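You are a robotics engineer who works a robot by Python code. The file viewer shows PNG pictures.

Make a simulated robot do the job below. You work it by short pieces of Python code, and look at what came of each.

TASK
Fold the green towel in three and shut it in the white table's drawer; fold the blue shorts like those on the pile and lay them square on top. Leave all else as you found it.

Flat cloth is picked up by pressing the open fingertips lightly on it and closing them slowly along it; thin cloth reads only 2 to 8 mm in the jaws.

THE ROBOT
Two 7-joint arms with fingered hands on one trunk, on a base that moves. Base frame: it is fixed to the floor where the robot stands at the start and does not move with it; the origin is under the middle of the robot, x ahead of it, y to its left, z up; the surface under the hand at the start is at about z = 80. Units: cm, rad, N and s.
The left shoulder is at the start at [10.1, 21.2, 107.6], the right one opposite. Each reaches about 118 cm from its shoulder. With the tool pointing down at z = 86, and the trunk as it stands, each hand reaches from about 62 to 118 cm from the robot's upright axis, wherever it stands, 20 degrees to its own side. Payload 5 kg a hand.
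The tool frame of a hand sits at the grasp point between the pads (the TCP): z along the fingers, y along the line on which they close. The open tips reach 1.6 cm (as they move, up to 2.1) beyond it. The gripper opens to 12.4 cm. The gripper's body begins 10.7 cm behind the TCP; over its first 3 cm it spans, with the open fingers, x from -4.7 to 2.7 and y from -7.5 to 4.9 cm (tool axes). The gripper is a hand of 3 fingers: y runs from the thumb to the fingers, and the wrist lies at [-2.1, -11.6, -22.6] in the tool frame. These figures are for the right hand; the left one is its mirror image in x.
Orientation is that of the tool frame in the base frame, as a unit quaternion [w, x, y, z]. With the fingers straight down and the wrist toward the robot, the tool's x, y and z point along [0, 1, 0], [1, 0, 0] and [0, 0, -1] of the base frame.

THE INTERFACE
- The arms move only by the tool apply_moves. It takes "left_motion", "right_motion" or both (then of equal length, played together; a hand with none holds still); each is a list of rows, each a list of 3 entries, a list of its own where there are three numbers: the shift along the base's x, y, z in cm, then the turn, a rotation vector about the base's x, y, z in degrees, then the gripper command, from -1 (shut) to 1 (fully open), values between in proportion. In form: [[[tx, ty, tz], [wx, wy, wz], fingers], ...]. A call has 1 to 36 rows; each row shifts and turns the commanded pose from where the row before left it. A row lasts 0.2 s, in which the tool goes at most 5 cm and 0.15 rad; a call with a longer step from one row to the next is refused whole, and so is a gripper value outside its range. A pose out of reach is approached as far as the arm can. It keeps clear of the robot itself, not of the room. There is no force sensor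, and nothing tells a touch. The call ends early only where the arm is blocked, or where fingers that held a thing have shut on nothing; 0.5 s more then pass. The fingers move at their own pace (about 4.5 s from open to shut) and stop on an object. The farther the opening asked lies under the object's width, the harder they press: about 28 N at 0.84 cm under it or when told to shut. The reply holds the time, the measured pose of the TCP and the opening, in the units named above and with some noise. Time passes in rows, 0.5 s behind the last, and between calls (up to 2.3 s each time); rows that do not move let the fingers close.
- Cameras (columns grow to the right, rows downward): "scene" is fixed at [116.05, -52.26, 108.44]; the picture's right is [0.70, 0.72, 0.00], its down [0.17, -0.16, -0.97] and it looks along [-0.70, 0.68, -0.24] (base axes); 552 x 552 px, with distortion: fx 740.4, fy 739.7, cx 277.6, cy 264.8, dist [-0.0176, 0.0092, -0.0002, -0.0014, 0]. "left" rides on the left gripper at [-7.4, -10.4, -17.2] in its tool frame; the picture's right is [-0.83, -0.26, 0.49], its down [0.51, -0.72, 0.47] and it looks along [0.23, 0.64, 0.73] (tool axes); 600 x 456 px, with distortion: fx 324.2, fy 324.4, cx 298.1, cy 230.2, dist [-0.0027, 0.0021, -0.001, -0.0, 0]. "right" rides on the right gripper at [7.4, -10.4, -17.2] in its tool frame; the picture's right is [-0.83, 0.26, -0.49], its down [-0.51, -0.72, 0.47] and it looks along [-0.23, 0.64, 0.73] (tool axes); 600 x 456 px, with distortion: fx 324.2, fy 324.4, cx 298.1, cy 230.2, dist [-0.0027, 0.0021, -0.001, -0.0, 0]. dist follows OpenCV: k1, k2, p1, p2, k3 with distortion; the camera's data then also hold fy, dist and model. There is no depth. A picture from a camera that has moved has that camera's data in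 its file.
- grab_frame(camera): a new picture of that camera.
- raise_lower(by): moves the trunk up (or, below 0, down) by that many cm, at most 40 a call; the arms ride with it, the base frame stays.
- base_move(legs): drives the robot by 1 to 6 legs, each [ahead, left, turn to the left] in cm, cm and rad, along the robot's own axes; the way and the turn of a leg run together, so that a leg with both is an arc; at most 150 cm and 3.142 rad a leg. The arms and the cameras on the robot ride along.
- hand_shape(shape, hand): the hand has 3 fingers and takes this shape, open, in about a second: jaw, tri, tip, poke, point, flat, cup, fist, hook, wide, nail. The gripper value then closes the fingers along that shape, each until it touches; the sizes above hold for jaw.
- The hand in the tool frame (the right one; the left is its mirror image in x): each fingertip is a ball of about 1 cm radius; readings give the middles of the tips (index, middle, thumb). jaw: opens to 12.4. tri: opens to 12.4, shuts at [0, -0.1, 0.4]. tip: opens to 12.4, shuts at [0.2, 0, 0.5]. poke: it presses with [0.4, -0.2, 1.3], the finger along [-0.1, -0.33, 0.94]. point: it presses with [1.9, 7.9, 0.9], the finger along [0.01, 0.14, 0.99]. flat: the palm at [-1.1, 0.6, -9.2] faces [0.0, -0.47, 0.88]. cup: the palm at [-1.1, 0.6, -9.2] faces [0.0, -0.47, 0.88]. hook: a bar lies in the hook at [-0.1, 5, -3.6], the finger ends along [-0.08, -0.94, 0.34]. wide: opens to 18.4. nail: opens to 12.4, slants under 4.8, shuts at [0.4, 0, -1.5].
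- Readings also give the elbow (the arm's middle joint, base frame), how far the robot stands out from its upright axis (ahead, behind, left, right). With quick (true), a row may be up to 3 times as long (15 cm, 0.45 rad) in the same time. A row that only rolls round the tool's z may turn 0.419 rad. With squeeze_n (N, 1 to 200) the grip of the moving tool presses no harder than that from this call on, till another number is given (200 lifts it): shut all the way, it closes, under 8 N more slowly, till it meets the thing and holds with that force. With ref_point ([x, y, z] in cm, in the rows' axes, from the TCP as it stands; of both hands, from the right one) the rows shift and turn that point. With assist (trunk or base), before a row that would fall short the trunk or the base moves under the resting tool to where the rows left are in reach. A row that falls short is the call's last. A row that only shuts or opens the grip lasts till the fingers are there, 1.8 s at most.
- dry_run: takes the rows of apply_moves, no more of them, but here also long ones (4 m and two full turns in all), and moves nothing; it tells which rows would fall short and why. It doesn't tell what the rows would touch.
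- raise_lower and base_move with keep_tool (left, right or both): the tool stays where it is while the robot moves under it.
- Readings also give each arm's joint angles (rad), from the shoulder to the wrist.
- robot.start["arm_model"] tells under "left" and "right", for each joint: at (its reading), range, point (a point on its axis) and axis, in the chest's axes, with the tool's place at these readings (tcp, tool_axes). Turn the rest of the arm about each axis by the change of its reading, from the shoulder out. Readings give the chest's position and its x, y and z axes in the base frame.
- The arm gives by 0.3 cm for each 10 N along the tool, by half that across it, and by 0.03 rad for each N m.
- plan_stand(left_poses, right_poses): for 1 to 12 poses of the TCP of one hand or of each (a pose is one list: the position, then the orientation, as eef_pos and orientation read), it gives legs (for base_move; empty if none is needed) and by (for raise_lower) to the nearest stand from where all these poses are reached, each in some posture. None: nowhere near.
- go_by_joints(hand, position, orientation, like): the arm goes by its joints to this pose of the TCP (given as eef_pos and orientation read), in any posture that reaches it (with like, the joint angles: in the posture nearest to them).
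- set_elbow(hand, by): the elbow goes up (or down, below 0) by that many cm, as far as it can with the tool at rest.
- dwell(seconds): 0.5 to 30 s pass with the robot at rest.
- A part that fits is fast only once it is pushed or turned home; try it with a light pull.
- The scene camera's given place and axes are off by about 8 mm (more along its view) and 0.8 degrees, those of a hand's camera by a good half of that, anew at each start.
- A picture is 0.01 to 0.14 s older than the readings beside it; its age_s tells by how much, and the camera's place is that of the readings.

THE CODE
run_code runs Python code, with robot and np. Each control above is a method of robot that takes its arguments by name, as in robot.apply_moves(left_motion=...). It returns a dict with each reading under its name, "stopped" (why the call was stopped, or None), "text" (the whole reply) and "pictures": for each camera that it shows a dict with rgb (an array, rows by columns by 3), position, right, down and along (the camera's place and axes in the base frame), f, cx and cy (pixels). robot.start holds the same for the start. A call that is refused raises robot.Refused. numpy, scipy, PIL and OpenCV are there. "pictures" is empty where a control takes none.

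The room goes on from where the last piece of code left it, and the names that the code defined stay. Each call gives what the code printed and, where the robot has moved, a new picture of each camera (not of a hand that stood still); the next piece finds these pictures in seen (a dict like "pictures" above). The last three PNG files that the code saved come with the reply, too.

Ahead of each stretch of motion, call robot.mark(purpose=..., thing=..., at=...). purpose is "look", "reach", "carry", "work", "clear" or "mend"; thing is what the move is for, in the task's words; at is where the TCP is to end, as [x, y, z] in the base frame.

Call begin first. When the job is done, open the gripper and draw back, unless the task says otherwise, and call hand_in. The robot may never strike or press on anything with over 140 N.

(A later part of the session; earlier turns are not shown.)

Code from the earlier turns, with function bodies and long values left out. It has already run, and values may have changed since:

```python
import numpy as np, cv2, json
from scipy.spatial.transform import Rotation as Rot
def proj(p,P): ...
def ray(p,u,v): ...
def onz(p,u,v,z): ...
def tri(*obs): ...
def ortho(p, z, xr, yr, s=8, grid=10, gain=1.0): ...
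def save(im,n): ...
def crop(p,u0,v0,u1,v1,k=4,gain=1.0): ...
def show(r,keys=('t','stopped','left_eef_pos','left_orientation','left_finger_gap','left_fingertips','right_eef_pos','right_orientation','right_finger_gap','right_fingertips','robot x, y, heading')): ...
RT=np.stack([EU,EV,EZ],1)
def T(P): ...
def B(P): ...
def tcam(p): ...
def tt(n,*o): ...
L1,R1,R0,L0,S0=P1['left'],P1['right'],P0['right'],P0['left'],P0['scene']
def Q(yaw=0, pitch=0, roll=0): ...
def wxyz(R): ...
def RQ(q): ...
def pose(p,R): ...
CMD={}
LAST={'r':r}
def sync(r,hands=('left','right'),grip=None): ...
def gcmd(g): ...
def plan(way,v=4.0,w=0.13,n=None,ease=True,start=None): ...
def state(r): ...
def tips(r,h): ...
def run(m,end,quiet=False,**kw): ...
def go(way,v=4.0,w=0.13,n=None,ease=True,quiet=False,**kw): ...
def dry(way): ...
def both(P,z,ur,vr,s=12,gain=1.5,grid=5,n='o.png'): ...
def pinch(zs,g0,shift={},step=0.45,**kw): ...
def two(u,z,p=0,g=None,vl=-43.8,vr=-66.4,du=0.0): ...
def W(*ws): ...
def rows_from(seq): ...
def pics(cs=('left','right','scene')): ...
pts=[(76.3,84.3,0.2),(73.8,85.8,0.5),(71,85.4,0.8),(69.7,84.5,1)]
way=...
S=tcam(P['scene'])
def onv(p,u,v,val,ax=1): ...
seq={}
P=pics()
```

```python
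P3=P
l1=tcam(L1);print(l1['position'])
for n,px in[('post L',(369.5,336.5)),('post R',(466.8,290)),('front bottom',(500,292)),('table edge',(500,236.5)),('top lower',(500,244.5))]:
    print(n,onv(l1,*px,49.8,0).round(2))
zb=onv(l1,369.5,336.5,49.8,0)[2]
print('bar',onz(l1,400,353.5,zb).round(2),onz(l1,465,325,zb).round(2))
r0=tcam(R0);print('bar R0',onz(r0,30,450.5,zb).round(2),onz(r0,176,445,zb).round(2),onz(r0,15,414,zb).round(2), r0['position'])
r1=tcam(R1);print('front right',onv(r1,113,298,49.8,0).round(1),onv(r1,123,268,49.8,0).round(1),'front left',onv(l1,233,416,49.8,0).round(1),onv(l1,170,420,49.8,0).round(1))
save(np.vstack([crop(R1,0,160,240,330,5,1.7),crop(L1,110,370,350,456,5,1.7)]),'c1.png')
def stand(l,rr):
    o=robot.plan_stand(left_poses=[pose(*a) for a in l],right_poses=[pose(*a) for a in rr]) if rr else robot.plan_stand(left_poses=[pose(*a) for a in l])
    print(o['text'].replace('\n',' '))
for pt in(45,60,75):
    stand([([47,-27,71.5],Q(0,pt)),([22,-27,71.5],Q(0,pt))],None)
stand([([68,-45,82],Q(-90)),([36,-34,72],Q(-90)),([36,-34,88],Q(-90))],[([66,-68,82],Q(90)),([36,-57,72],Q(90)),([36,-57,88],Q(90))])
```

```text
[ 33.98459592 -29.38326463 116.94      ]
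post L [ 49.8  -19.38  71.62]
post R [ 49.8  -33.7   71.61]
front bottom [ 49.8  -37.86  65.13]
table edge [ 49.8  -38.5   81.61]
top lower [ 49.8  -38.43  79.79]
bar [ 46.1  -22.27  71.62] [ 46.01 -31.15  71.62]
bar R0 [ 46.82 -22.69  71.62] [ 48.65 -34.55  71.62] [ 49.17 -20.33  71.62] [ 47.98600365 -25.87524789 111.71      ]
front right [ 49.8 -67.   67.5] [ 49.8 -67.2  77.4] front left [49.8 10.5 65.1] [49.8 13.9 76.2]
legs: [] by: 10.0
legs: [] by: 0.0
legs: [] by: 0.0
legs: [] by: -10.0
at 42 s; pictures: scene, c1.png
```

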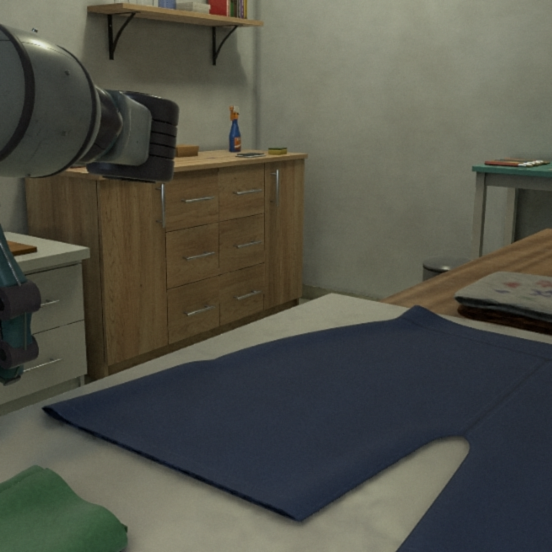

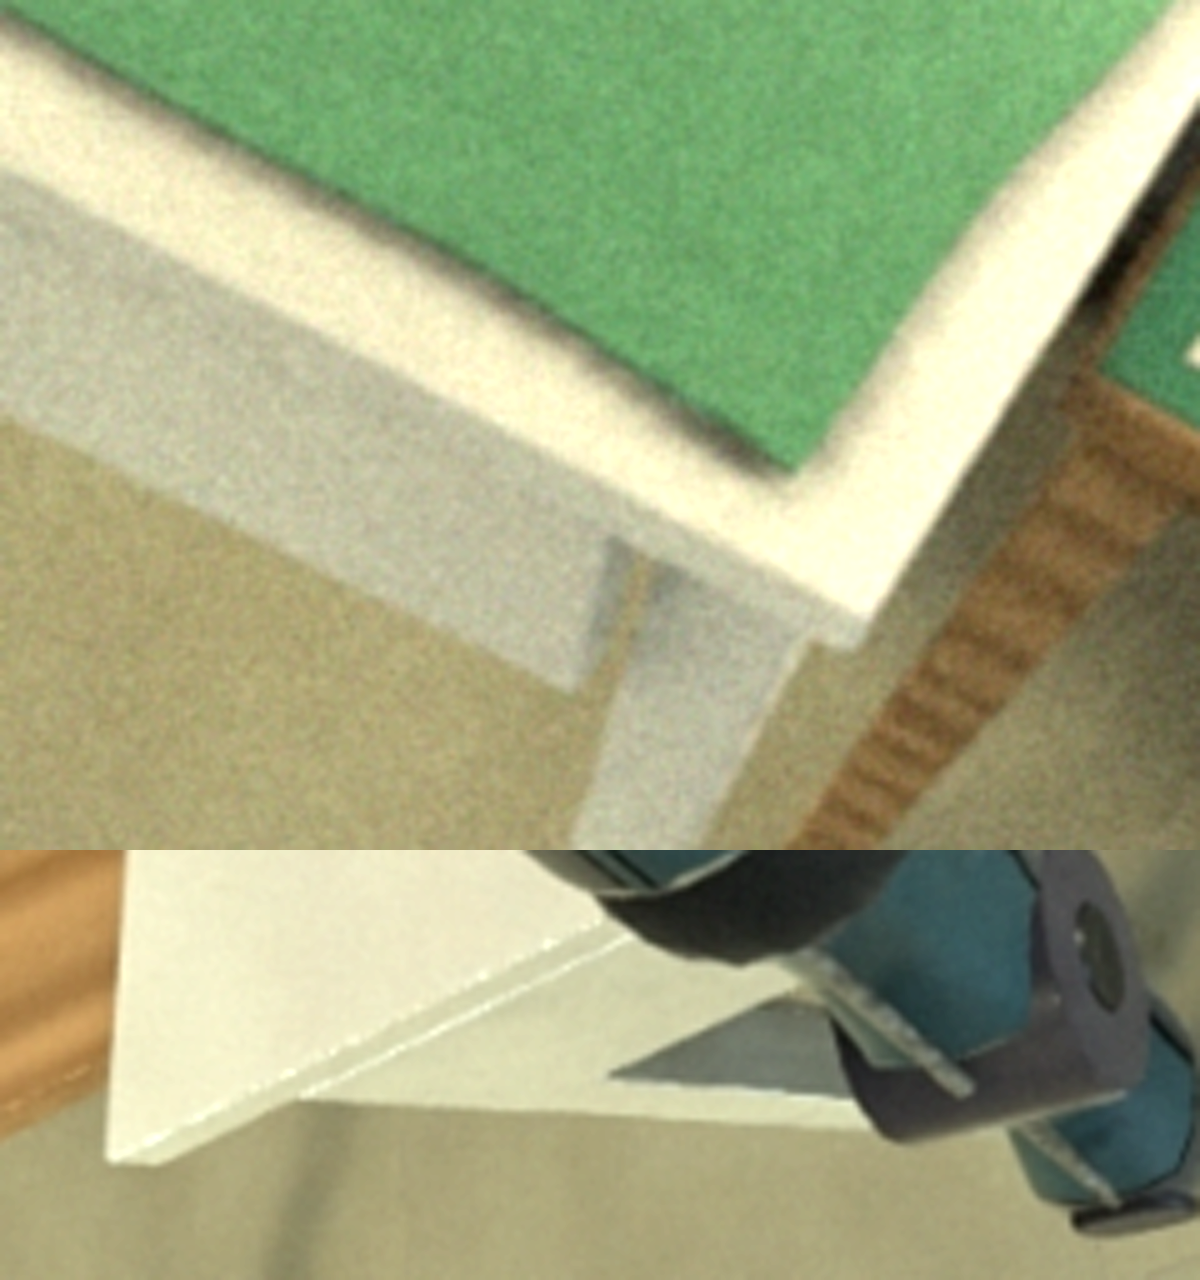

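```python
for pt in(45,60):
    print('pitch',pt)
    dry({'left':[([46,-35,88],Q(0,30),None),([39,-27,77],Q(0,pt),None),([46.5,-27,71.3],Q(0,pt),None),([38,-27,71.3],None,None),([30,-27,71.3],None,None),([22,-27,71.3],None,None),([18,-27,76],None,None),([22,-27,90],Q(-30,30),None),([60,-44,90],Q(-90),None),([68,-45,82],Q(-90),None)]})
dry({'right':[([62,-67,90],Q(45),None),([66,-68,88],Q(90),None),([66,-68,82],Q(90),None),([64,-66,90],Q(90),None),([50,-60,90],Q(90),None),([37,-56,88],Q(90),None),([37,-56,78],Q(90),None),([37,-56,69],Q(90),None)]})
dry({'left':[([62,-45,90],Q(-45),None),([68,-45,88],Q(-90),None),([68,-45,82],Q(-90),None),([64,-43,90],Q(-90),None),([50,-37,90],Q(-90),None),([37,-33,88],Q(-90),None),([37,-33,78],Q(-90),None),([37,-33,69],Q(-90),None)]})
```

```text
pitch 45
left hand would fall short: row 1, 2, 3, 4, 5, 6, 7, 8, 9 (row 1: joint 4 at its end (1 is at the shoulder); short by 4.8 cm and 0.087 rad; another posture of the arm reaches the last pose; with assist the robot looks for a place from which the rows are in reach)
left fingertips at the last pose, as now bent (base frame): [[74.3, -36.4, 81.5], [76.8, -36.0, 81.5], [74.0, -29.1, 81.6]]
pitch 60
left hand would fall short: row 1, 2, 3, 4, 5, 6, 7, 8, 9 (row 1: joint 4 at its end (1 is at the shoulder); short by 4.8 cm and 0.087 rad; another posture of the arm reaches the last pose; with assist the robot looks for a place from which the rows are in reach)
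left fingertips at the last pose, as now bent (base frame): [[74.3, -36.4, 81.5], [76.8, -36.0, 81.5], [74.0, -29.1, 81.6]]
right hand would fall short: row 2, 3, 4, 5, 6, 7, 8 (row 2: joint 7 at its end (1 is at the shoulder); short by 4.2 cm and 0.733 rad; another posture of the arm reaches the last pose; with assist the robot looks for a place from which the rows are in reach)
right fingertips at the last pose, as now bent (base frame): [[44.4, -45.5, 68.6], [46.9, -45.1, 68.6], [46.5, -52.6, 68.7]]
every row is in reach
left fingertips at the last pose, as now bent (base frame): [[41.7, -29.9, 68.5], [44.2, -29.5, 68.5], [41.4, -22.5, 68.6]]
at 42 s; pictures: scene
```

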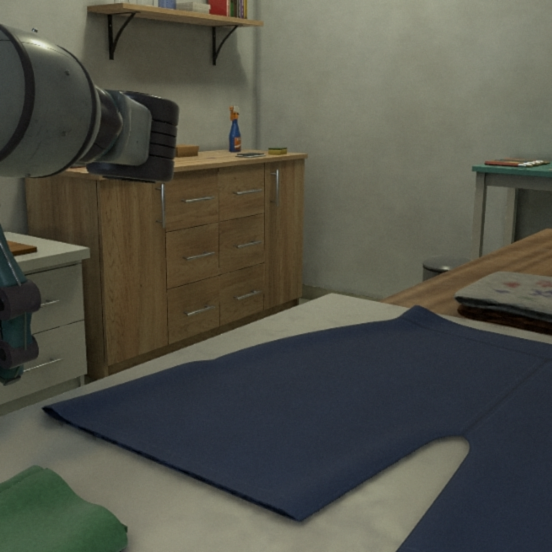

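```python
def sh(way,d): return {h:[(None if p is None else np.array(p,float)+d,q,g) for p,q,g in w] for h,w in way.items()}
d=np.array([15,0,0])
for pt in(60,72):
    print('pitch',pt)
    dry(sh({'left':[([42,-35,84],Q(0,35),None),([39,-27,74],Q(0,pt),None),([46.5,-27,71.3],Q(0,pt),None),([38,-27,71.3],None,None),([30,-27,71.3],None,None),([22,-27,71.3],None,None),([18,-27,72],None,None),([22,-27,84],Q(-30,30),None),([30,-30,90],Q(-60,10),None),([60,-44,90],Q(-90),None),([68,-45,82],Q(-90),None)]},d))
dry(sh({'right':[([62,-67,90],Q(-45),None),([66,-68,88],Q(-90),None),([66,-68,82],Q(-90),None),([64,-66,88],Q(-90),None),([50,-60,88],Q(-90),None),([38,-56,86],Q(-90),None),([38,-56,78],Q(-90),None),([38,-56,69],Q(-90),None)],
'left':[([62,-45,90],Q(-45),None),([68,-45,88],Q(-90),None),([68,-45,82],Q(-90),None),([64,-43,88],Q(-90),None),([50,-37,88],Q(-90),None),([38,-33,86],Q(-90),None),([38,-33,78],Q(-90),None),([38,-33,69],Q(-90),None)]},d))
```

```text
pitch 60
left hand would fall short: row 8, 9, 10 (row 8: joint 4 at its end (1 is at the shoulder); short by 10.8 cm and 0.628 rad; another posture of the arm reaches the last pose; with assist the robot looks for a place from which the rows are in reach)
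left fingertips at the last pose, as now bent (base frame): [[89.1, -33.9, 81.5], [91.6, -33.4, 81.5], [88.7, -26.5, 81.6]]
pitch 72
left hand would fall short: row 8, 9, 10 (row 8: joint 4 at its end (1 is at the shoulder); short by 8.3 cm and 0.593 rad; another posture of the arm reaches the last pose; with assist the robot looks for a place from which the rows are in reach)
left fingertips at the last pose, as now bent (base frame): [[89.1, -33.9, 81.5], [91.6, -33.4, 81.5], [88.7, -26.5, 81.6]]
every row is in reach
left fingertips at the last pose, as now bent (base frame): [[57.5, -27.2, 68.5], [59.9, -26.7, 68.5], [57.1, -19.8, 68.6]]
right fingertips at the last pose, as now bent (base frame): [[63.2, -49.6, 68.6], [60.7, -50.0, 68.6], [61.0, -42.5, 68.7]]
at 42 s; pictures: scene
```

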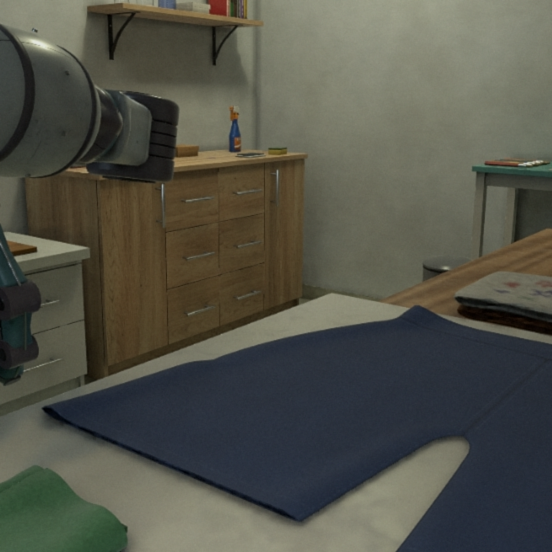

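```python
def base(legs,**kw):
    old=LAST['r']['robot x, y, heading']
    r=robot.base_move(legs=legs,**kw); LAST['r']=r
    sync(r); state(r); return r
robot.mark(purpose='reach',thing="white table's drawer handle",at=[float(x) for x in B([46.5,-26.5,71.4])])
r=base([[-15,0,0]])
way={'left':[([42,-35,84],Q(0,35),5.0),([39.5,-26.5,75],Q(0,60),5.0)]}
r=go(way)
P4=pics(('left',));l4=tcam(P4['left'])
save(crop(P4['left'],200,100,600,456,3,1.6),'c1.png')
```

```text
t 43.8 stopped None base [-30.64 -55.03] 0.171 chest [-22.13 -55.   108.84]
  left [ 44.97 -45.11  90.17] err [0. 0. 0.] rot err [0. 0. 0.] gap 5.39 tips [[48.61, -46.25, 90.34], [48.82, -43.68, 90.47], [41.34, -44.9, 89.09]] elbow [ 14.81  -1.86 102.41]
  right [ 43.45 -67.71  90.46] err [0. 0. 0.] rot err [0. 0. 0.] gap 5.2 tips [[47.25, -67.01, 90.63], [47.01, -69.52, 90.67], [39.74, -67.49, 89.36]] elbow [  13.35 -110.1   109.12]
t 45.9 stopped None base [-30.65 -55.04] 0.171 chest [-22.26 -54.99 108.92]
  left [ 39.42 -26.47  74.98] err [-0.08  0.03 -0.02] rot err [-0.  -0.3 -0.4] gap 4.9 tips [[41.58, -27.35, 77.7], [41.58, -24.93, 77.74], [37.89, -26.52, 71.7]] elbow [-7.26 10.19 94.1 ]
  right [ 43.35 -67.7   90.53] err [-0.1   0.02  0.07] rot err [0. 0. 0.] gap 5.2 tips [[47.16, -66.99, 90.7], [46.91, -69.5, 90.74], [39.64, -67.48, 89.43]] elbow [  13.24 -110.16  109.1 ]
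at 46 s; pictures: scene, right, left, c1.png
```

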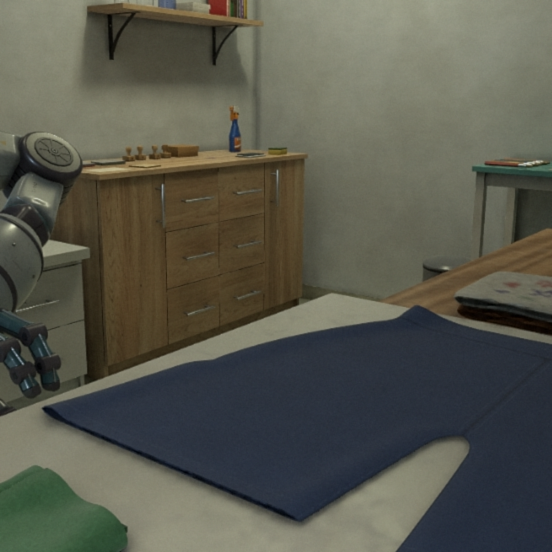

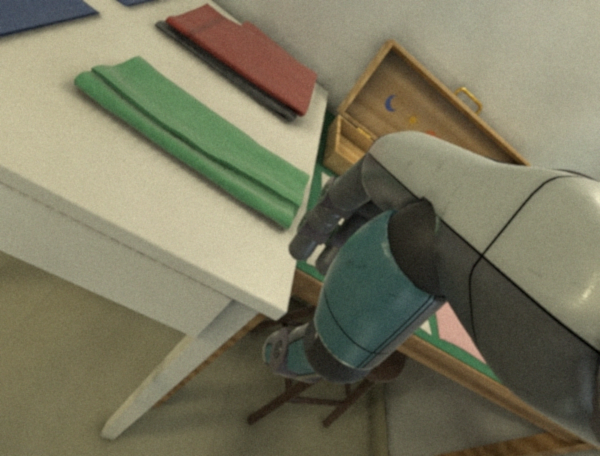

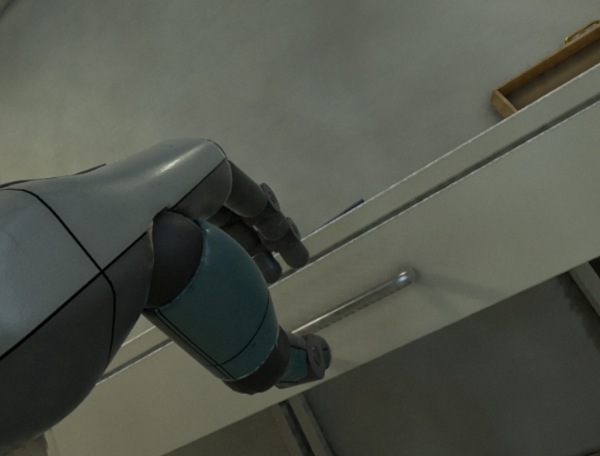

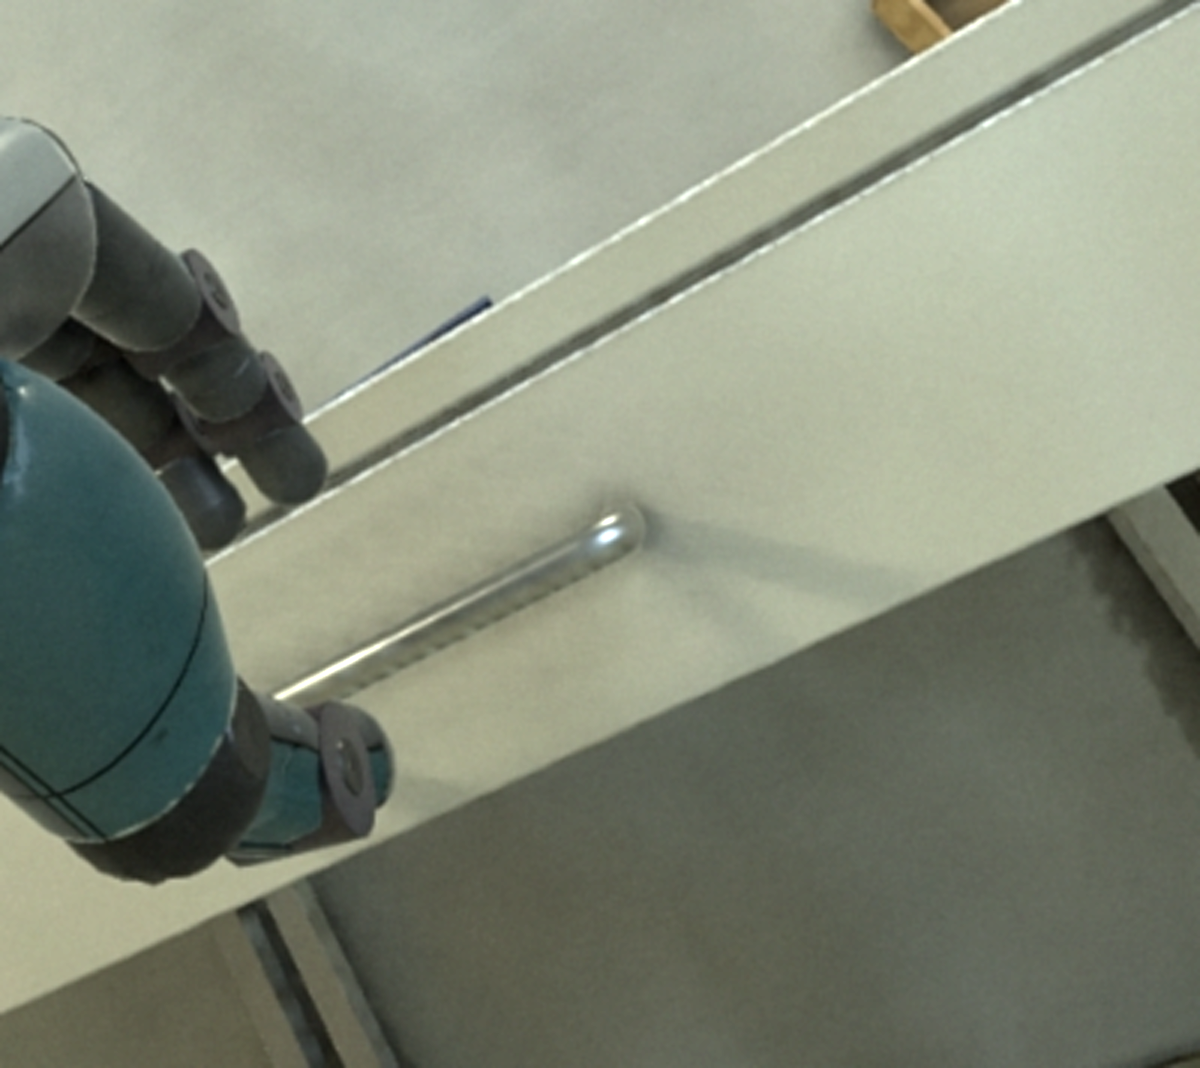

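```python
print(l4['position'])
def line_uz(obs):
    A=[];b=[]
    for p,u,v in obs:
        d=ray(p,u,v);n=np.array([-d[2],d[0]]);n/=np.linalg.norm(n);A.append(n);b.append(n@p['position'][[0,2]])
    return np.linalg.lstsq(np.array(A),np.array(b),rcond=None)[0].round(2)
print('bar',line_uz([(l4,200+450/3,100+628/3),(l1,425,342)]),line_uz([(l4,200+450/3,100+628/3),(r0,30,450.5)]))
print('bar end',onv(l4,200+612/3,100+535/3,46.2,0).round(2))
print('front bottom',line_uz([(l4,200+780/3,100+661/3),(l1,500,292)]))
for n,px in[('table top',(700,183)),('top under',(700,272)),('front top',(700,288)),('front bottom',(780,661))]:
    print(n,onv(l4,200+px[0]/3,100+px[1]/3,49.8,0).round(2))
```

```text
[ 19.3797577  -33.74097052  74.44      ]
bar [46.   72.07] [46.83 72.  ]
bar end [ 46.2  -32.99  72.26]
front bottom [49.24 66.97]
table top [ 49.8  -40.27  79.66]
top under [ 49.8  -38.93  77.4 ]
front top [ 49.8  -38.68  76.99]
front bottom [ 49.8  -35.07  66.83]
at 46 s; pictures: none, as the robot has not moved
```

```python
r=go({'left':[([43,-26.5,73.2],Q(0,67),3.3),([46.6,-26.5,71.8],Q(0,68),3.3)]},v=2.0,quiet=True)
r=go({'left':[(None,None,0)]},n=1)
print(r['left_fingertips'])
```

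```text
t 49.3 stopped None base [-30.65 -55.04] 0.171 chest [-22.22 -55.   108.91]
  left [ 46.62 -26.46  71.76] err [ 0.02  0.04 -0.04] rot err [-0.  -0.   0.4] gap 0.0 tips [[47.39, -27.25, 72.42], [47.18, -24.88, 72.08], [46.52, -26.49, 71.01]] elbow [-2.86  6.81 89.5 ]
  right [ 43.38 -67.7   90.5 ] err [-0.07  0.01  0.04] rot err [0. 0. 0.] gap 5.2 tips [[47.19, -67.0, 90.67], [46.94, -69.51, 90.71], [39.67, -67.48, 89.4]] elbow [  13.26 -110.06  109.09]
[[-0.79, 0.9, 0.47], [1.58, 0.51, 0.41], [-0.03, -0.73, 0.19]]
at 49 s; pictures: scene, left
```

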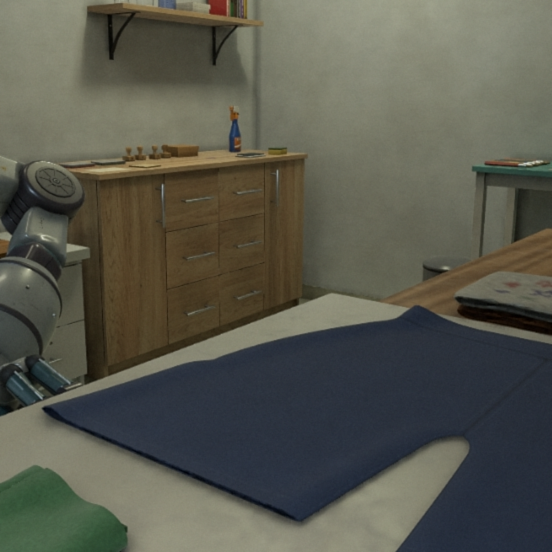

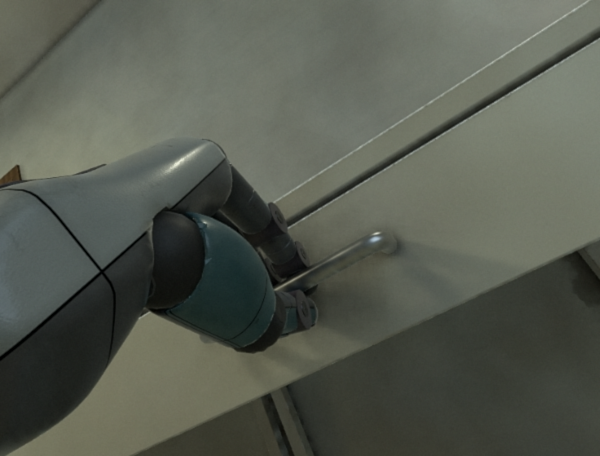

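```python
robot.mark(purpose='work',thing="white table's drawer, open",at=[float(x) for x in B([23,-26.5,71.8])])
r=go({'left':[([38,-26.5,71.8],None,0)]},v=1.8)
print(r['left_fingertips'])
P=pics(('right',))
save(crop(P['right'],0,0,400,456,2,1.3),'c1.png')
```

```text
t 51.0 stopped None base [-30.65 -55.04] 0.171 chest [-22.15 -54.99 108.82]
  left [ 38.08 -26.49  71.64] err [ 0.08  0.01 -0.16] rot err [-0.1 -0.   0.1] gap 0.0 tips [[38.78, -27.28, 72.15], [38.39, -24.85, 71.86], [38.08, -26.48, 71.05]] elbow [-6.91  8.91 90.81]
  right [ 43.42 -67.68  90.48] err [-0.02  0.03  0.02] rot err [-0.1  0.1 -0.1] gap 5.2 tips [[47.23, -66.98, 90.64], [46.98, -69.49, 90.69], [39.71, -67.45, 89.38]] elbow [  13.24 -110.17  109.1 ]
[[-0.79, 0.74, 0.46], [1.64, 0.32, 0.21], [0.01, -0.55, 0.22]]
at 51 s; pictures: scene, left, c1.png
```

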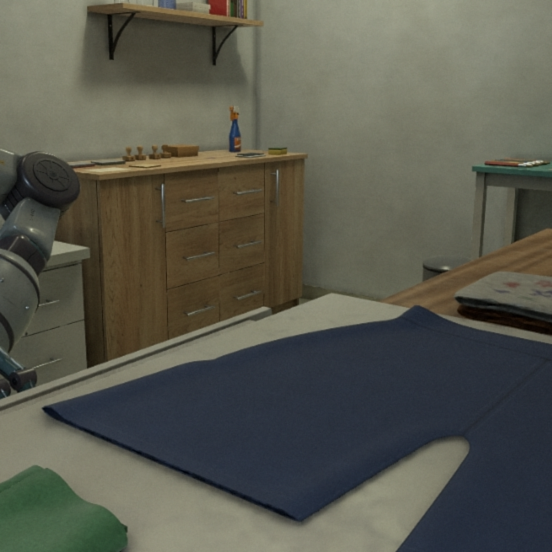

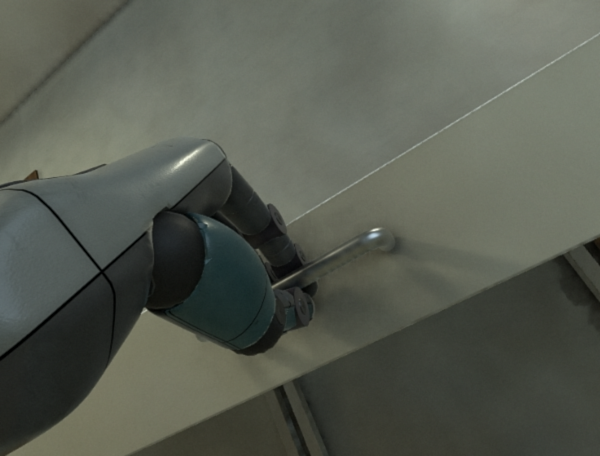

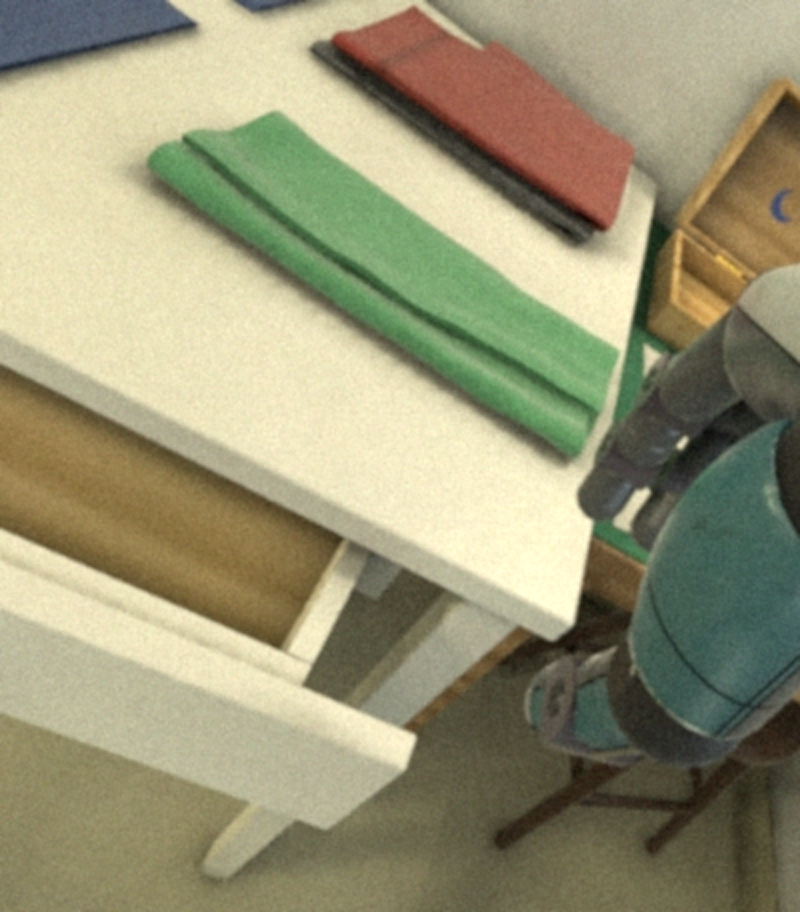

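```python
r=go({'left':[([23.6,-26.5,71.75],None,0)]},v=2.2)
P5=pics(('right','scene'))
r5=tcam(P5['right']);print(r5['position'])
save(np.hstack([ortho(r5,76,(20,80),(-80,-35),s=13,gain=1.3,grid=5),ortho(r5,68,(20,80),(-80,-35),s=13,gain=1.3,grid=5)]),'o.png')
```

```text
t 53.3 stopped None base [-30.65 -55.04] 0.171 chest [-22.16 -54.99 108.81]
  left [ 23.65 -26.52  71.63] err [ 0.05 -0.02 -0.12] rot err [-0.  -0.1  0.1] gap 0.0 tips [[24.36, -27.31, 72.14], [24.0, -24.95, 71.73], [23.65, -26.51, 71.04]] elbow [-12.87  11.23  93.08]
  right [ 43.42 -67.68  90.47] err [-0.02  0.03  0.01] rot err [-0.1  0.1 -0.1] gap 5.2 tips [[47.23, -66.98, 90.63], [46.98, -69.49, 90.68], [39.71, -67.45, 89.37]] elbow [  13.24 -110.17  109.1 ]
[ 30.36529176 -59.09071887 105.12      ]
at 53 s; pictures: scene, left, o.png
```

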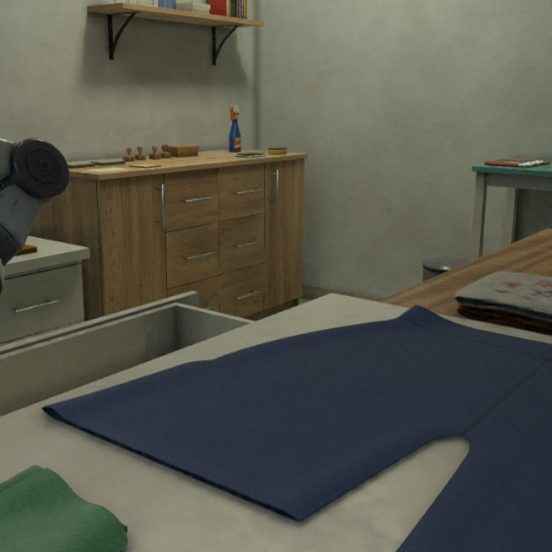

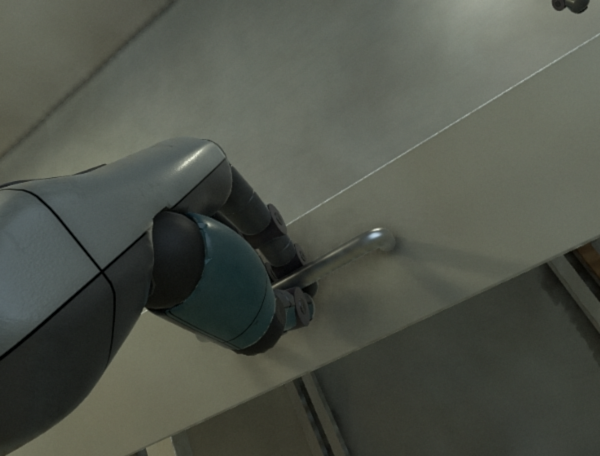

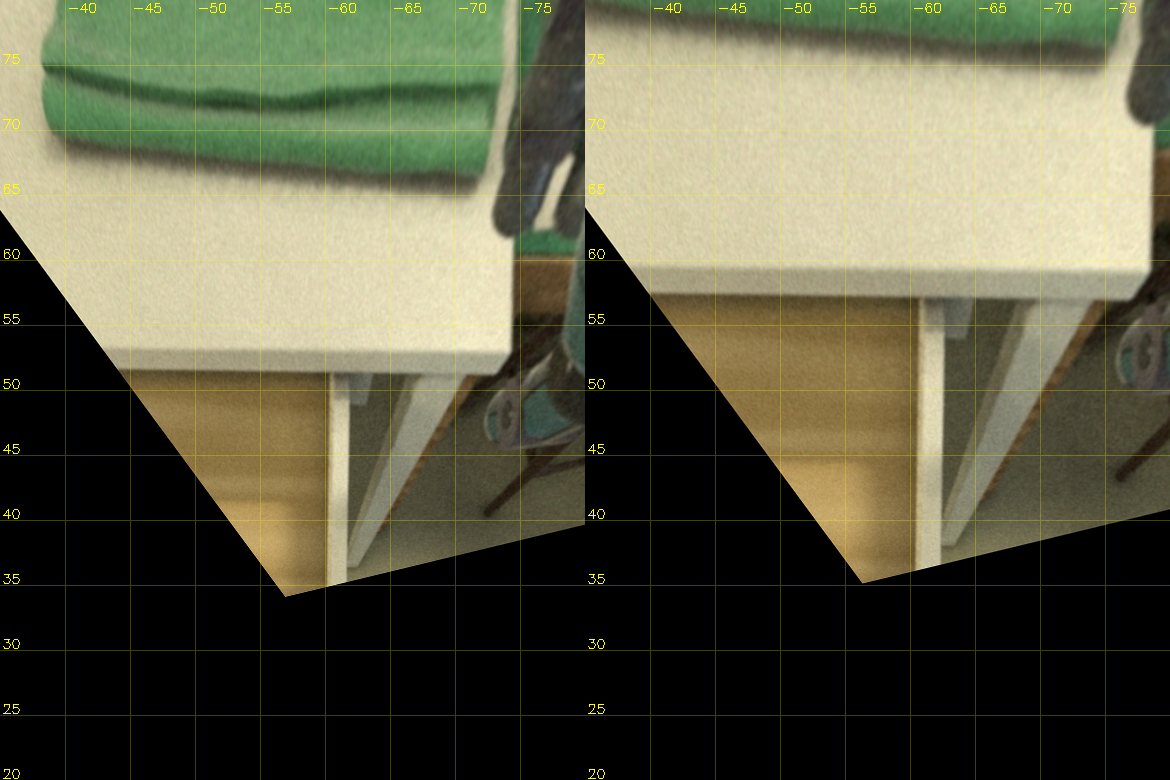

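```python
way={'left':[([19.5,-26.5,73.2],Q(0,68),3.3),([18.5,-26,77],Q(-30,63),4.5),([21,-26.5,83],Q(-55,50),5.5),([32,-30,88],Q(-75,28),5.5),([52,-39,89.5],Q(-90,8),5.5),([67.3,-46.2,87],Q(-93,0),5.5)],
'right':[(None,None,None),(None,None,5.5),([46,-68,91],Q(-15,8),5.5),([52,-68,91],Q(-42,4),5.5),([60,-67.5,90],Q(-72,0),5.5),([66.8,-66.4,87.2],Q(-93,0),5.5)]}
dry(way)
m,end=plan(way);print(len(m['left_motion']))
print(robot.dry_run(**m)['text'])
```

```text
left hand would fall short: row 3, 4, 5, 6 (row 3: joint 2, 7 at its end (1 is at the shoulder); short by 0.6 cm and 0.035 rad; another posture of the arm reaches the last pose; with assist the robot looks for a place from which the rows are in reach)
left fingertips at the last pose, as now bent (base frame): [[73.4, -34.9, 86.6], [75.7, -34.1, 86.8], [74.1, -33.6, 86.9]]
right fingertips at the last pose, as now bent (base frame): [[78.4, -57.6, 86.8], [75.9, -57.9, 86.8], [76.6, -50.2, 86.9]]
29
left hand would fall short: row 12, 13, 14, 15, 16, 17, 18, 19, 20, 21, 22, 23, 25, 27 (row 12: joint 2, 7 at its end (1 is at the shoulder); short by 1.2 cm and 0.07 rad; another posture of the arm reaches the last pose; with assist the robot looks for a place from which the rows are in reach)
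left fingertips at the last pose, as now bent (base frame): [[73.4, -34.9, 86.7], [75.7, -34.1, 86.8], [74.0, -33.6, 86.9]]
right fingertips at the last pose, as now bent (base frame): [[78.4, -57.6, 86.8], [75.9, -57.9, 86.8], [76.6, -50.2, 86.9]]
at 53 s; pictures: scene
```

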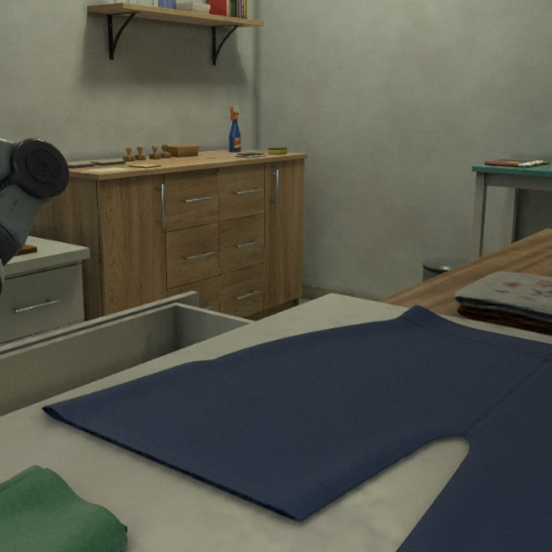

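```python
AM=robot.start['arm_model']
def fk(h,q,rd):
    m=AM[h];R=np.eye(3);t=np.zeros(3);pts=[];axs=[]
    for i in range(7):
        a=np.array(m['axis'][i]);a=a/np.linalg.norm(a);p=np.array(m['point'][i])
        pts.append(R@p+t);axs.append(R@a)
        Ri=Rot.from_rotvec(a*(q[i]-m['at'][i])).as_matrix()
        t=R@(p-Ri@p)+t;R=R@Ri
    C=RT.T@np.array(rd['chest axes']).T;c=np.array(rd['chest position'])@RT
    return C@(R@np.array(m['tcp'])+t)+c, C@R@np.array(m['tool_axes']).T, np.array(pts)@C.T+c, np.array(axs)@C.T
def simik(h,m,rd=None,q=None,every=3,quiet=False):
    rd=rd or LAST['r'];q=np.array(rd[h+'_joint angles']) if q is None else q.copy()
    p,R,_,_=fk(h,q,rd);R=Rot.from_matrix(R)
    for i,(dp,dr,g) in enumerate(m[h+'_motion']):
        p=p+np.array(dp)@RT;R=Rot.from_rotvec(np.radians(dr)@RT)*R
        for it in range(30):
            pc,Rc,pts,axs=fk(h,q,rd)
            e=np.r_[(p-pc)/100,(R*Rot.from_matrix(Rc).inv()).as_rotvec()]
            if np.linalg.norm(e)<1e-4:break
            J=np.vstack([np.cross(axs,(pc-pts)/100).T,axs.T])
            q=q+0.5*J.T@np.linalg.solve(J@J.T+1e-5*np.eye(6),e)
        if not quiet and (i%every==0 or i==len(m[h+'_motion'])-1): print(i+1,p.round(0),q.round(2),'elbow',pts[3].round(0),'wrist',pts[5].round(0))
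    return q
print(r['left_joint angles'],r['right_joint angles'],fk('left',r['left_joint angles'],r)[0])
simik('left',m)
for name,wl in{
 'A':[([19.5,-26.5,73.2],Q(0,68),3.3),([19.5,-26.5,79],Q(0,75),4.5),([26,-26.5,85],Q(0,72),5.5),([40,-30,90],Q(-5,40),5.5),([55,-39,90],Q(-40,8),5.5),([67.3,-46.2,87],Q(-93,0),5.5)],
 'B':[([19.5,-26.5,73.2],Q(0,68),3.3),([19.5,-24,78],Q(-15,55),4.5),([23,-22,83],Q(-35,35),5.5),([34,-27,87],Q(-55,15),5.5),([52,-38,89],Q(-78,3),5.5),([67.3,-46.2,87],Q(-93,0),5.5)]}.items():
    w2=dict(way,left=wl);m,end=plan(w2);print(name,len(m['left_motion']));print(robot.dry_run(**m)['text']);simik('left',m)
```

```text
[1.148, 1.295, -1.623, 2.313, -1.398, -1.482, 2.117] [2.251, 0.862, -1.548, 2.182, -2.347, 1.471, -1.747] [ 23.61718692 -26.47394925  71.66661143]
1 [ 22. -26.  72.] [ 1.13  1.31 -1.63  2.34 -1.42 -1.5   2.11] elbow [-13.  11.  94.] wrist [ -3. -24.  70.]
4 [ 19. -26.  74.] [ 1.14  1.47 -1.66  2.4  -1.54 -1.33  2.27] elbow [-17.  13. 100.] wrist [ -6. -20.  73.]
7 [ 19. -26.  77.] [ 1.2   1.65 -1.61  2.35 -1.79 -1.02  2.67] elbow [-21.  14. 108.] wrist [ -3. -12.  77.]
10 [ 20. -26.  81.] [ 1.26  1.76 -1.41  2.33 -2.13 -0.69  3.2 ] elbow [-23.  14. 113.] wrist [ 4. -7. 84.]
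13 [ 23. -27.  85.] [ 1.14  1.74 -0.98  2.24 -2.8  -0.53  4.03] elbow [-21.  14. 113.] wrist [13. -5. 93.]
16 [ 31. -30.  88.] [ 1.16  1.35 -0.54  2.05 -3.96 -0.83  5.23] elbow [-12.  13.  99.] wrist [ 27.  -9. 102.]
19 [ 40. -33.  89.] [ 1.53  1.04 -0.71  1.82 -4.26 -1.18  5.43] elbow [ 2.  6. 93.] wrist [ 39. -14. 106.]
22 [ 49. -38.  89.] [ 1.78  0.76 -0.85  1.5  -4.41 -1.42  5.38] elbow [14. -3. 95.] wrist [ 51. -22. 109.]
25 [ 58. -42.  89.] [ 1.94  0.52 -0.95  1.14 -4.5  -1.53  5.25] elbow [ 21. -12.  98.] wrist [ 61. -29. 110.]
28 [ 66. -46.  87.] [ 2.07  0.26 -1.02  0.64 -4.58 -1.57  5.02] elbow [ 26. -24. 103.] wrist [ 69. -34. 110.]
29 [ 67. -46.  87.] [ 2.1   0.21 -1.03  0.54 -4.59 -1.58  4.97] elbow [ 27. -27. 104.] wrist [ 70. -35. 109.]
A 29
left hand would fall short: row 7, 8, 9, 10, 11, 12 (row 7: joint 4 at its end (1 is at the shoulder); short by 2.2 cm and 0.035 rad; another posture of the arm reaches the last pose; with assist the robot looks for a place from which the rows are in reach)
left fingertips at the last pose, as now bent (base frame): [[73.4, -34.9, 86.6], [75.7, -34.1, 86.8], [74.0, -33.6, 86.9]]
right fingertips at the last pose, as now bent (base frame): [[78.4, -57.6, 86.8], [75.9, -57.9, 86.8], [76.6, -50.2, 86.9]]
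1 [ 22. -26.  72.] [ 1.13  1.31 -1.64  2.33 -1.42 -1.5   2.11] elbow [-13.  11.  93.] wrist [ -3. -24.  69.]
4 [ 20. -26.  79.] [ 1.12  1.37 -1.64  2.44 -1.53 -1.57  2.08] elbow [-15.  12.  96.] wrist [ -5. -24.  73.]
7 [ 27. -26.  85.] [ 1.29  1.43 -1.5   2.52 -1.2  -1.36  2.01] elbow [-14.  13. 100.] wrist [  2. -24.  82.]
10 [ 35. -28.  89.] [ 1.56  1.41 -1.31  2.52 -0.43 -1.07  1.71] elbow [-11.  13. 102.] wrist [ 11. -25.  94.]
13 [ 43. -31.  90.] [ 1.8   1.28 -1.27  2.34  0.25 -0.92  1.28] elbow [ -5.  11. 102.] wrist [ 21. -25. 102.]
16 [ 49. -35.  90.] [ 2.01  1.12 -1.35  2.08  0.83 -0.8   0.76] elbow [  3.   8. 103.] wrist [ 32. -26. 106.]
19 [ 54. -39.  90.] [ 2.13  0.92 -1.41  1.75  1.38 -0.87  0.21] elbow [ 11.   2. 106.] wrist [ 43. -28. 110.]
22 [ 59. -41.  90.] [ 2.13  0.74 -1.37  1.45  1.71 -0.99 -0.34] elbow [ 17.  -4. 105.] wrist [ 53. -29. 111.]
25 [ 64. -44.  88.] [ 2.12  0.53 -1.32  1.09  1.89 -1.21 -0.83] elbow [ 22. -12. 105.] wrist [ 62. -31. 110.]
28 [ 67. -46.  87.] [ 2.16  0.28 -1.3   0.63  1.96 -1.47 -1.27] elbow [ 26. -24. 106.] wrist [ 69. -34. 110.]
29 [ 67. -46.  87.] [ 2.16  0.24 -1.31  0.54  1.96 -1.5  -1.33] elbow [ 27. -26. 106.] wrist [ 70. -35. 109.]
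B 27
every row is in reach
left fingertips at the last pose, as now bent (base frame): [[73.4, -34.9, 86.7], [75.7, -34.1, 86.8], [74.1, -33.6, 86.9]]
right fingertips at the last pose, as now bent (base frame): [[78.4, -57.6, 86.7], [75.9, -57.9, 86.7], [76.6, -50.2, 86.8]]
1 [ 22. -26.  72.] [ 1.13  1.31 -1.63  2.34 -1.42 -1.5   2.11] elbow [-13.  11.  94.] wrist [ -3. -24.  70.]
4 [ 20. -25.  76.] [ 1.16  1.52 -1.64  2.47 -1.4  -1.28  2.21] elbow [-18.  14. 102.] wrist [ -5. -20.  76.]
7 [ 20. -23.  80.] [ 1.26  1.81 -1.49  2.51 -1.35 -0.75  2.46] elbow [-25.  14. 114.] wrist [ -2. -12.  86.]
10 [ 23. -22.  83.] [ 1.35  1.87 -1.24  2.42 -1.62 -0.19  2.97] elbow [-27.  13. 117.] wrist [ 6. -7. 95.]
13 [ 30. -25.  86.] [ 0.39  2.16 -0.24  2.25 -2.23 -0.27  3.84] elbow [-11.   7. 132.] wrist [ 19.  -9. 103.]
16 [ 38. -29.  88.] [ 0.1   2.57 -0.04  2.   -2.3  -0.53  4.09] elbow [  3.  -8. 140.] wrist [ 32. -14. 107.]
19 [ 47. -35.  89.] [-0.07  2.82  0.03  1.71 -2.38 -0.75  4.25] elbow [ 12. -19. 140.] wrist [ 44. -21. 110.]
22 [ 56. -40.  89.] [-0.25  2.99  0.06  1.34 -2.47 -0.98  4.37] elbow [ 18. -27. 135.] wrist [ 56. -27. 111.]
25 [ 64. -45.  88.] [-0.5   3.1   0.08  0.83 -2.54 -1.23  4.47] elbow [ 24. -32. 124.] wrist [ 66. -33. 110.]
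27 [ 67. -46.  87.] [-0.65  3.13  0.07  0.54 -2.56 -1.38  4.54] elbow [ 26. -34. 117.] wrist [ 70. -35. 109.]
at 53 s; pictures: scene
```

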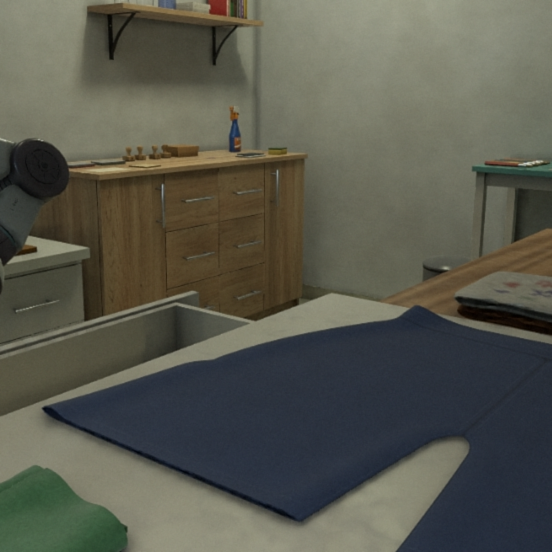

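```python
wl=[([19.5,-26.5,73.2],Q(0,68),3.3),([19.8,-23,79],Q(0,76),4.5),([28,-18,84.5],Q(0,72),5.5),([43,-24,89],Q(-5,42),5.5),([56,-37,90],Q(-42,9),5.5),([67.3,-46.2,87],Q(-93,0),5.5)]
w2=dict(way,left=wl);m,end=plan(w2);o=robot.dry_run(**m)['text'];print(o)
if o.startswith('every row'):
    robot.mark(purpose='clear',thing="white table's drawer handle",at=[float(x) for x in B([19.5,-26.5,73.2])])
    r=go({'left':[(None,None,3.3)]},n=1,quiet=True)
    robot.mark(purpose='reach',thing='folded green towel, both ends',at=[float(x) for x in B([66.8,-66.4,82.5])])
    r=go(w2);print(r['left_joint angles'],r['right_joint angles'])
    P=pics();both(P,81.3,(30,90),(-78,-30),s=13,gain=1.5)
```

```text
every row is in reach
left fingertips at the last pose, as now bent (base frame): [[73.4, -34.9, 86.7], [75.7, -34.1, 86.8], [74.1, -33.6, 86.9]]
right fingertips at the last pose, as now bent (base frame): [[78.4, -57.6, 86.7], [75.9, -57.9, 86.7], [76.6, -50.2, 86.8]]
t 61.3 stopped None base [-30.66 -55.03] 0.171 chest [-22.22 -55.02 108.79]
  left [ 67.19 -46.21  87.05] err [-0.11 -0.01  0.05] rot err [-0.2  0.1 -0.1] gap 5.32 tips [[66.13, -49.82, 86.56], [68.59, -49.94, 86.51], [67.39, -42.49, 86.66]] elbow [ 26.69 -25.92 106.39]
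  right [ 66.71 -66.39  87.28] err [-0.09  0.01  0.08] rot err [ 0.2 -0.1 -0.1] gap 5.22 tips [[67.42, -70.17, 86.75], [64.91, -69.92, 86.71], [66.98, -62.54, 86.93]] elbow [ 27.04 -77.24 112.89]
[2.166, 0.236, -1.307, 0.534, 1.962, -1.51, -1.337] [2.344, 0.094, -1.874, 0.737, -1.782, 1.868, -0.96]
at 61 s; pictures: scene, right, left, o.png
```

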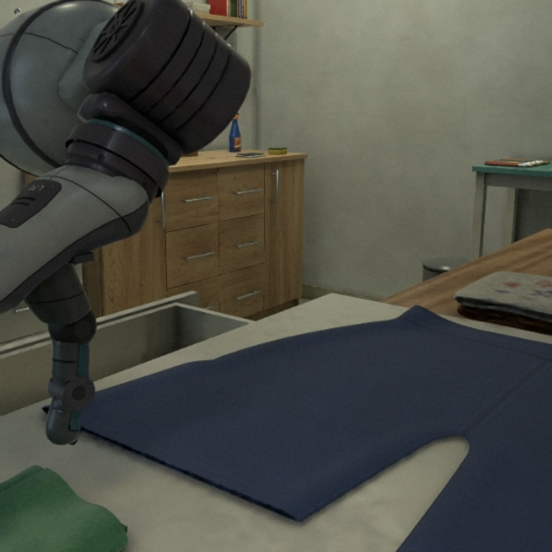

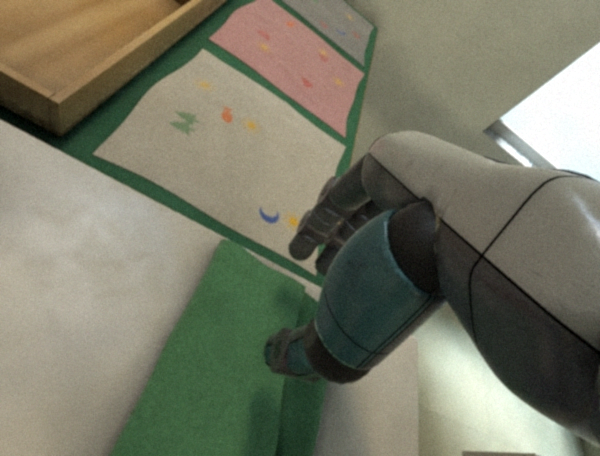

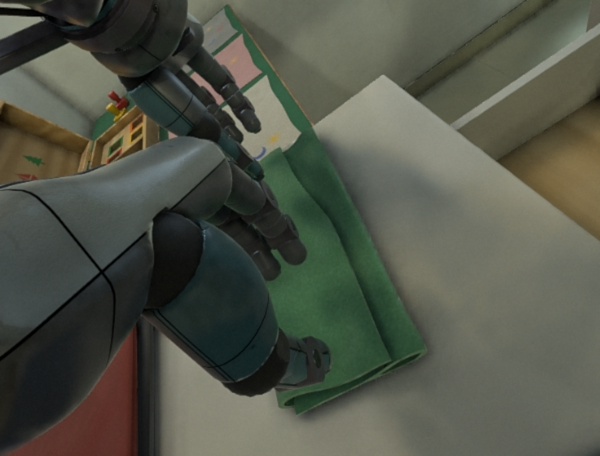

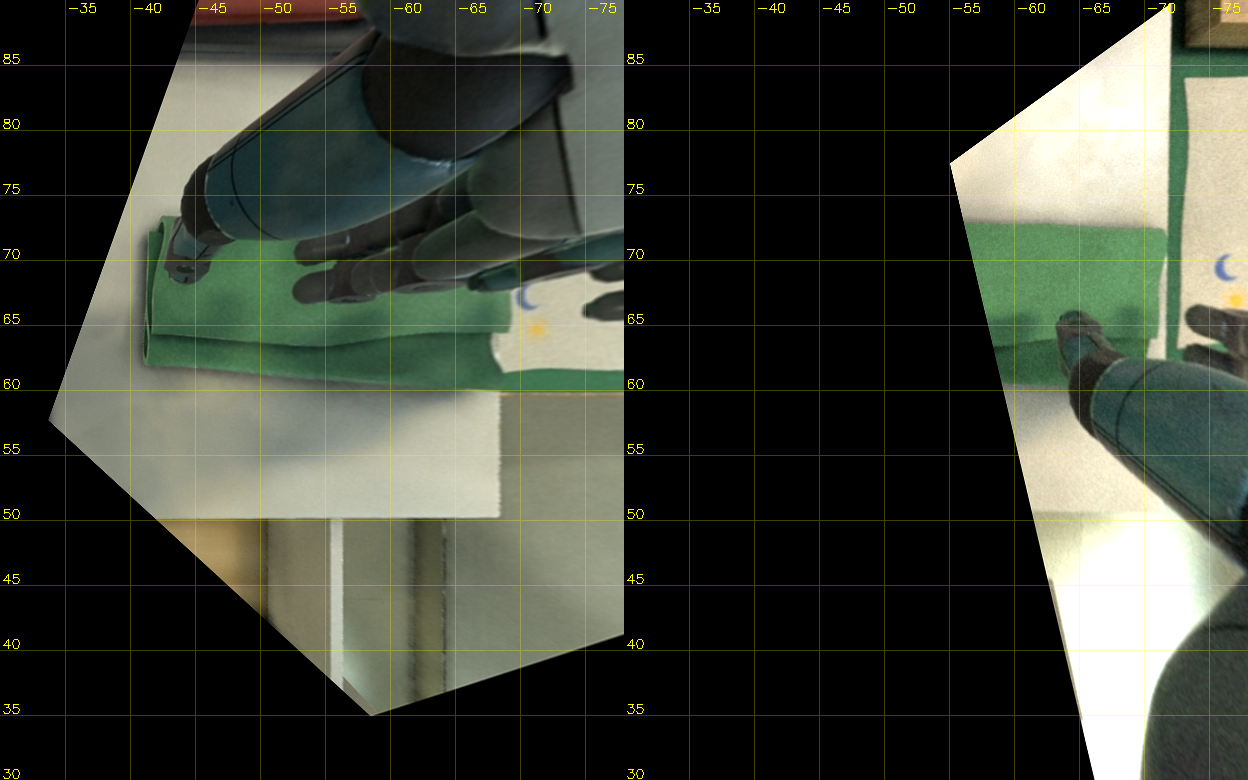

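```python
r=go({'left':[([67.7,-45.9,82.2],None,None)],'right':[([67.0,-66.8,82.4],None,None)]},v=1.6)
print(r['left_fingertips'],r['right_fingertips'])
```

```text
t 62.5 stopped None base [-30.66 -55.03] 0.171 chest [-22.29 -55.   108.83]
  left [ 67.58 -45.93  82.48] err [-0.12 -0.03  0.28] rot err [-0.1  0.  -0.1] gap 5.34 tips [[66.53, -49.54, 81.98], [68.98, -49.67, 81.94], [67.8, -42.14, 82.11]] elbow [ 26.72 -26.94 104.7 ]
  right [ 66.93 -66.75  82.67] err [-0.07  0.05  0.27] rot err [ 0.2 -0.3 -0.1] gap 5.27 tips [[67.63, -70.52, 82.14], [65.12, -70.27, 82.1], [67.19, -62.89, 82.31]] elbow [ 27.25 -77.14 110.4 ]
[[-0.85, 3.66, 0.51], [1.61, 3.65, 0.55], [0.01, -3.8, 0.36]] [[0.91, 3.73, 0.52], [-1.61, 3.62, 0.55], [0.05, -3.86, 0.37]]
at 62 s; pictures: scene, right, left
```

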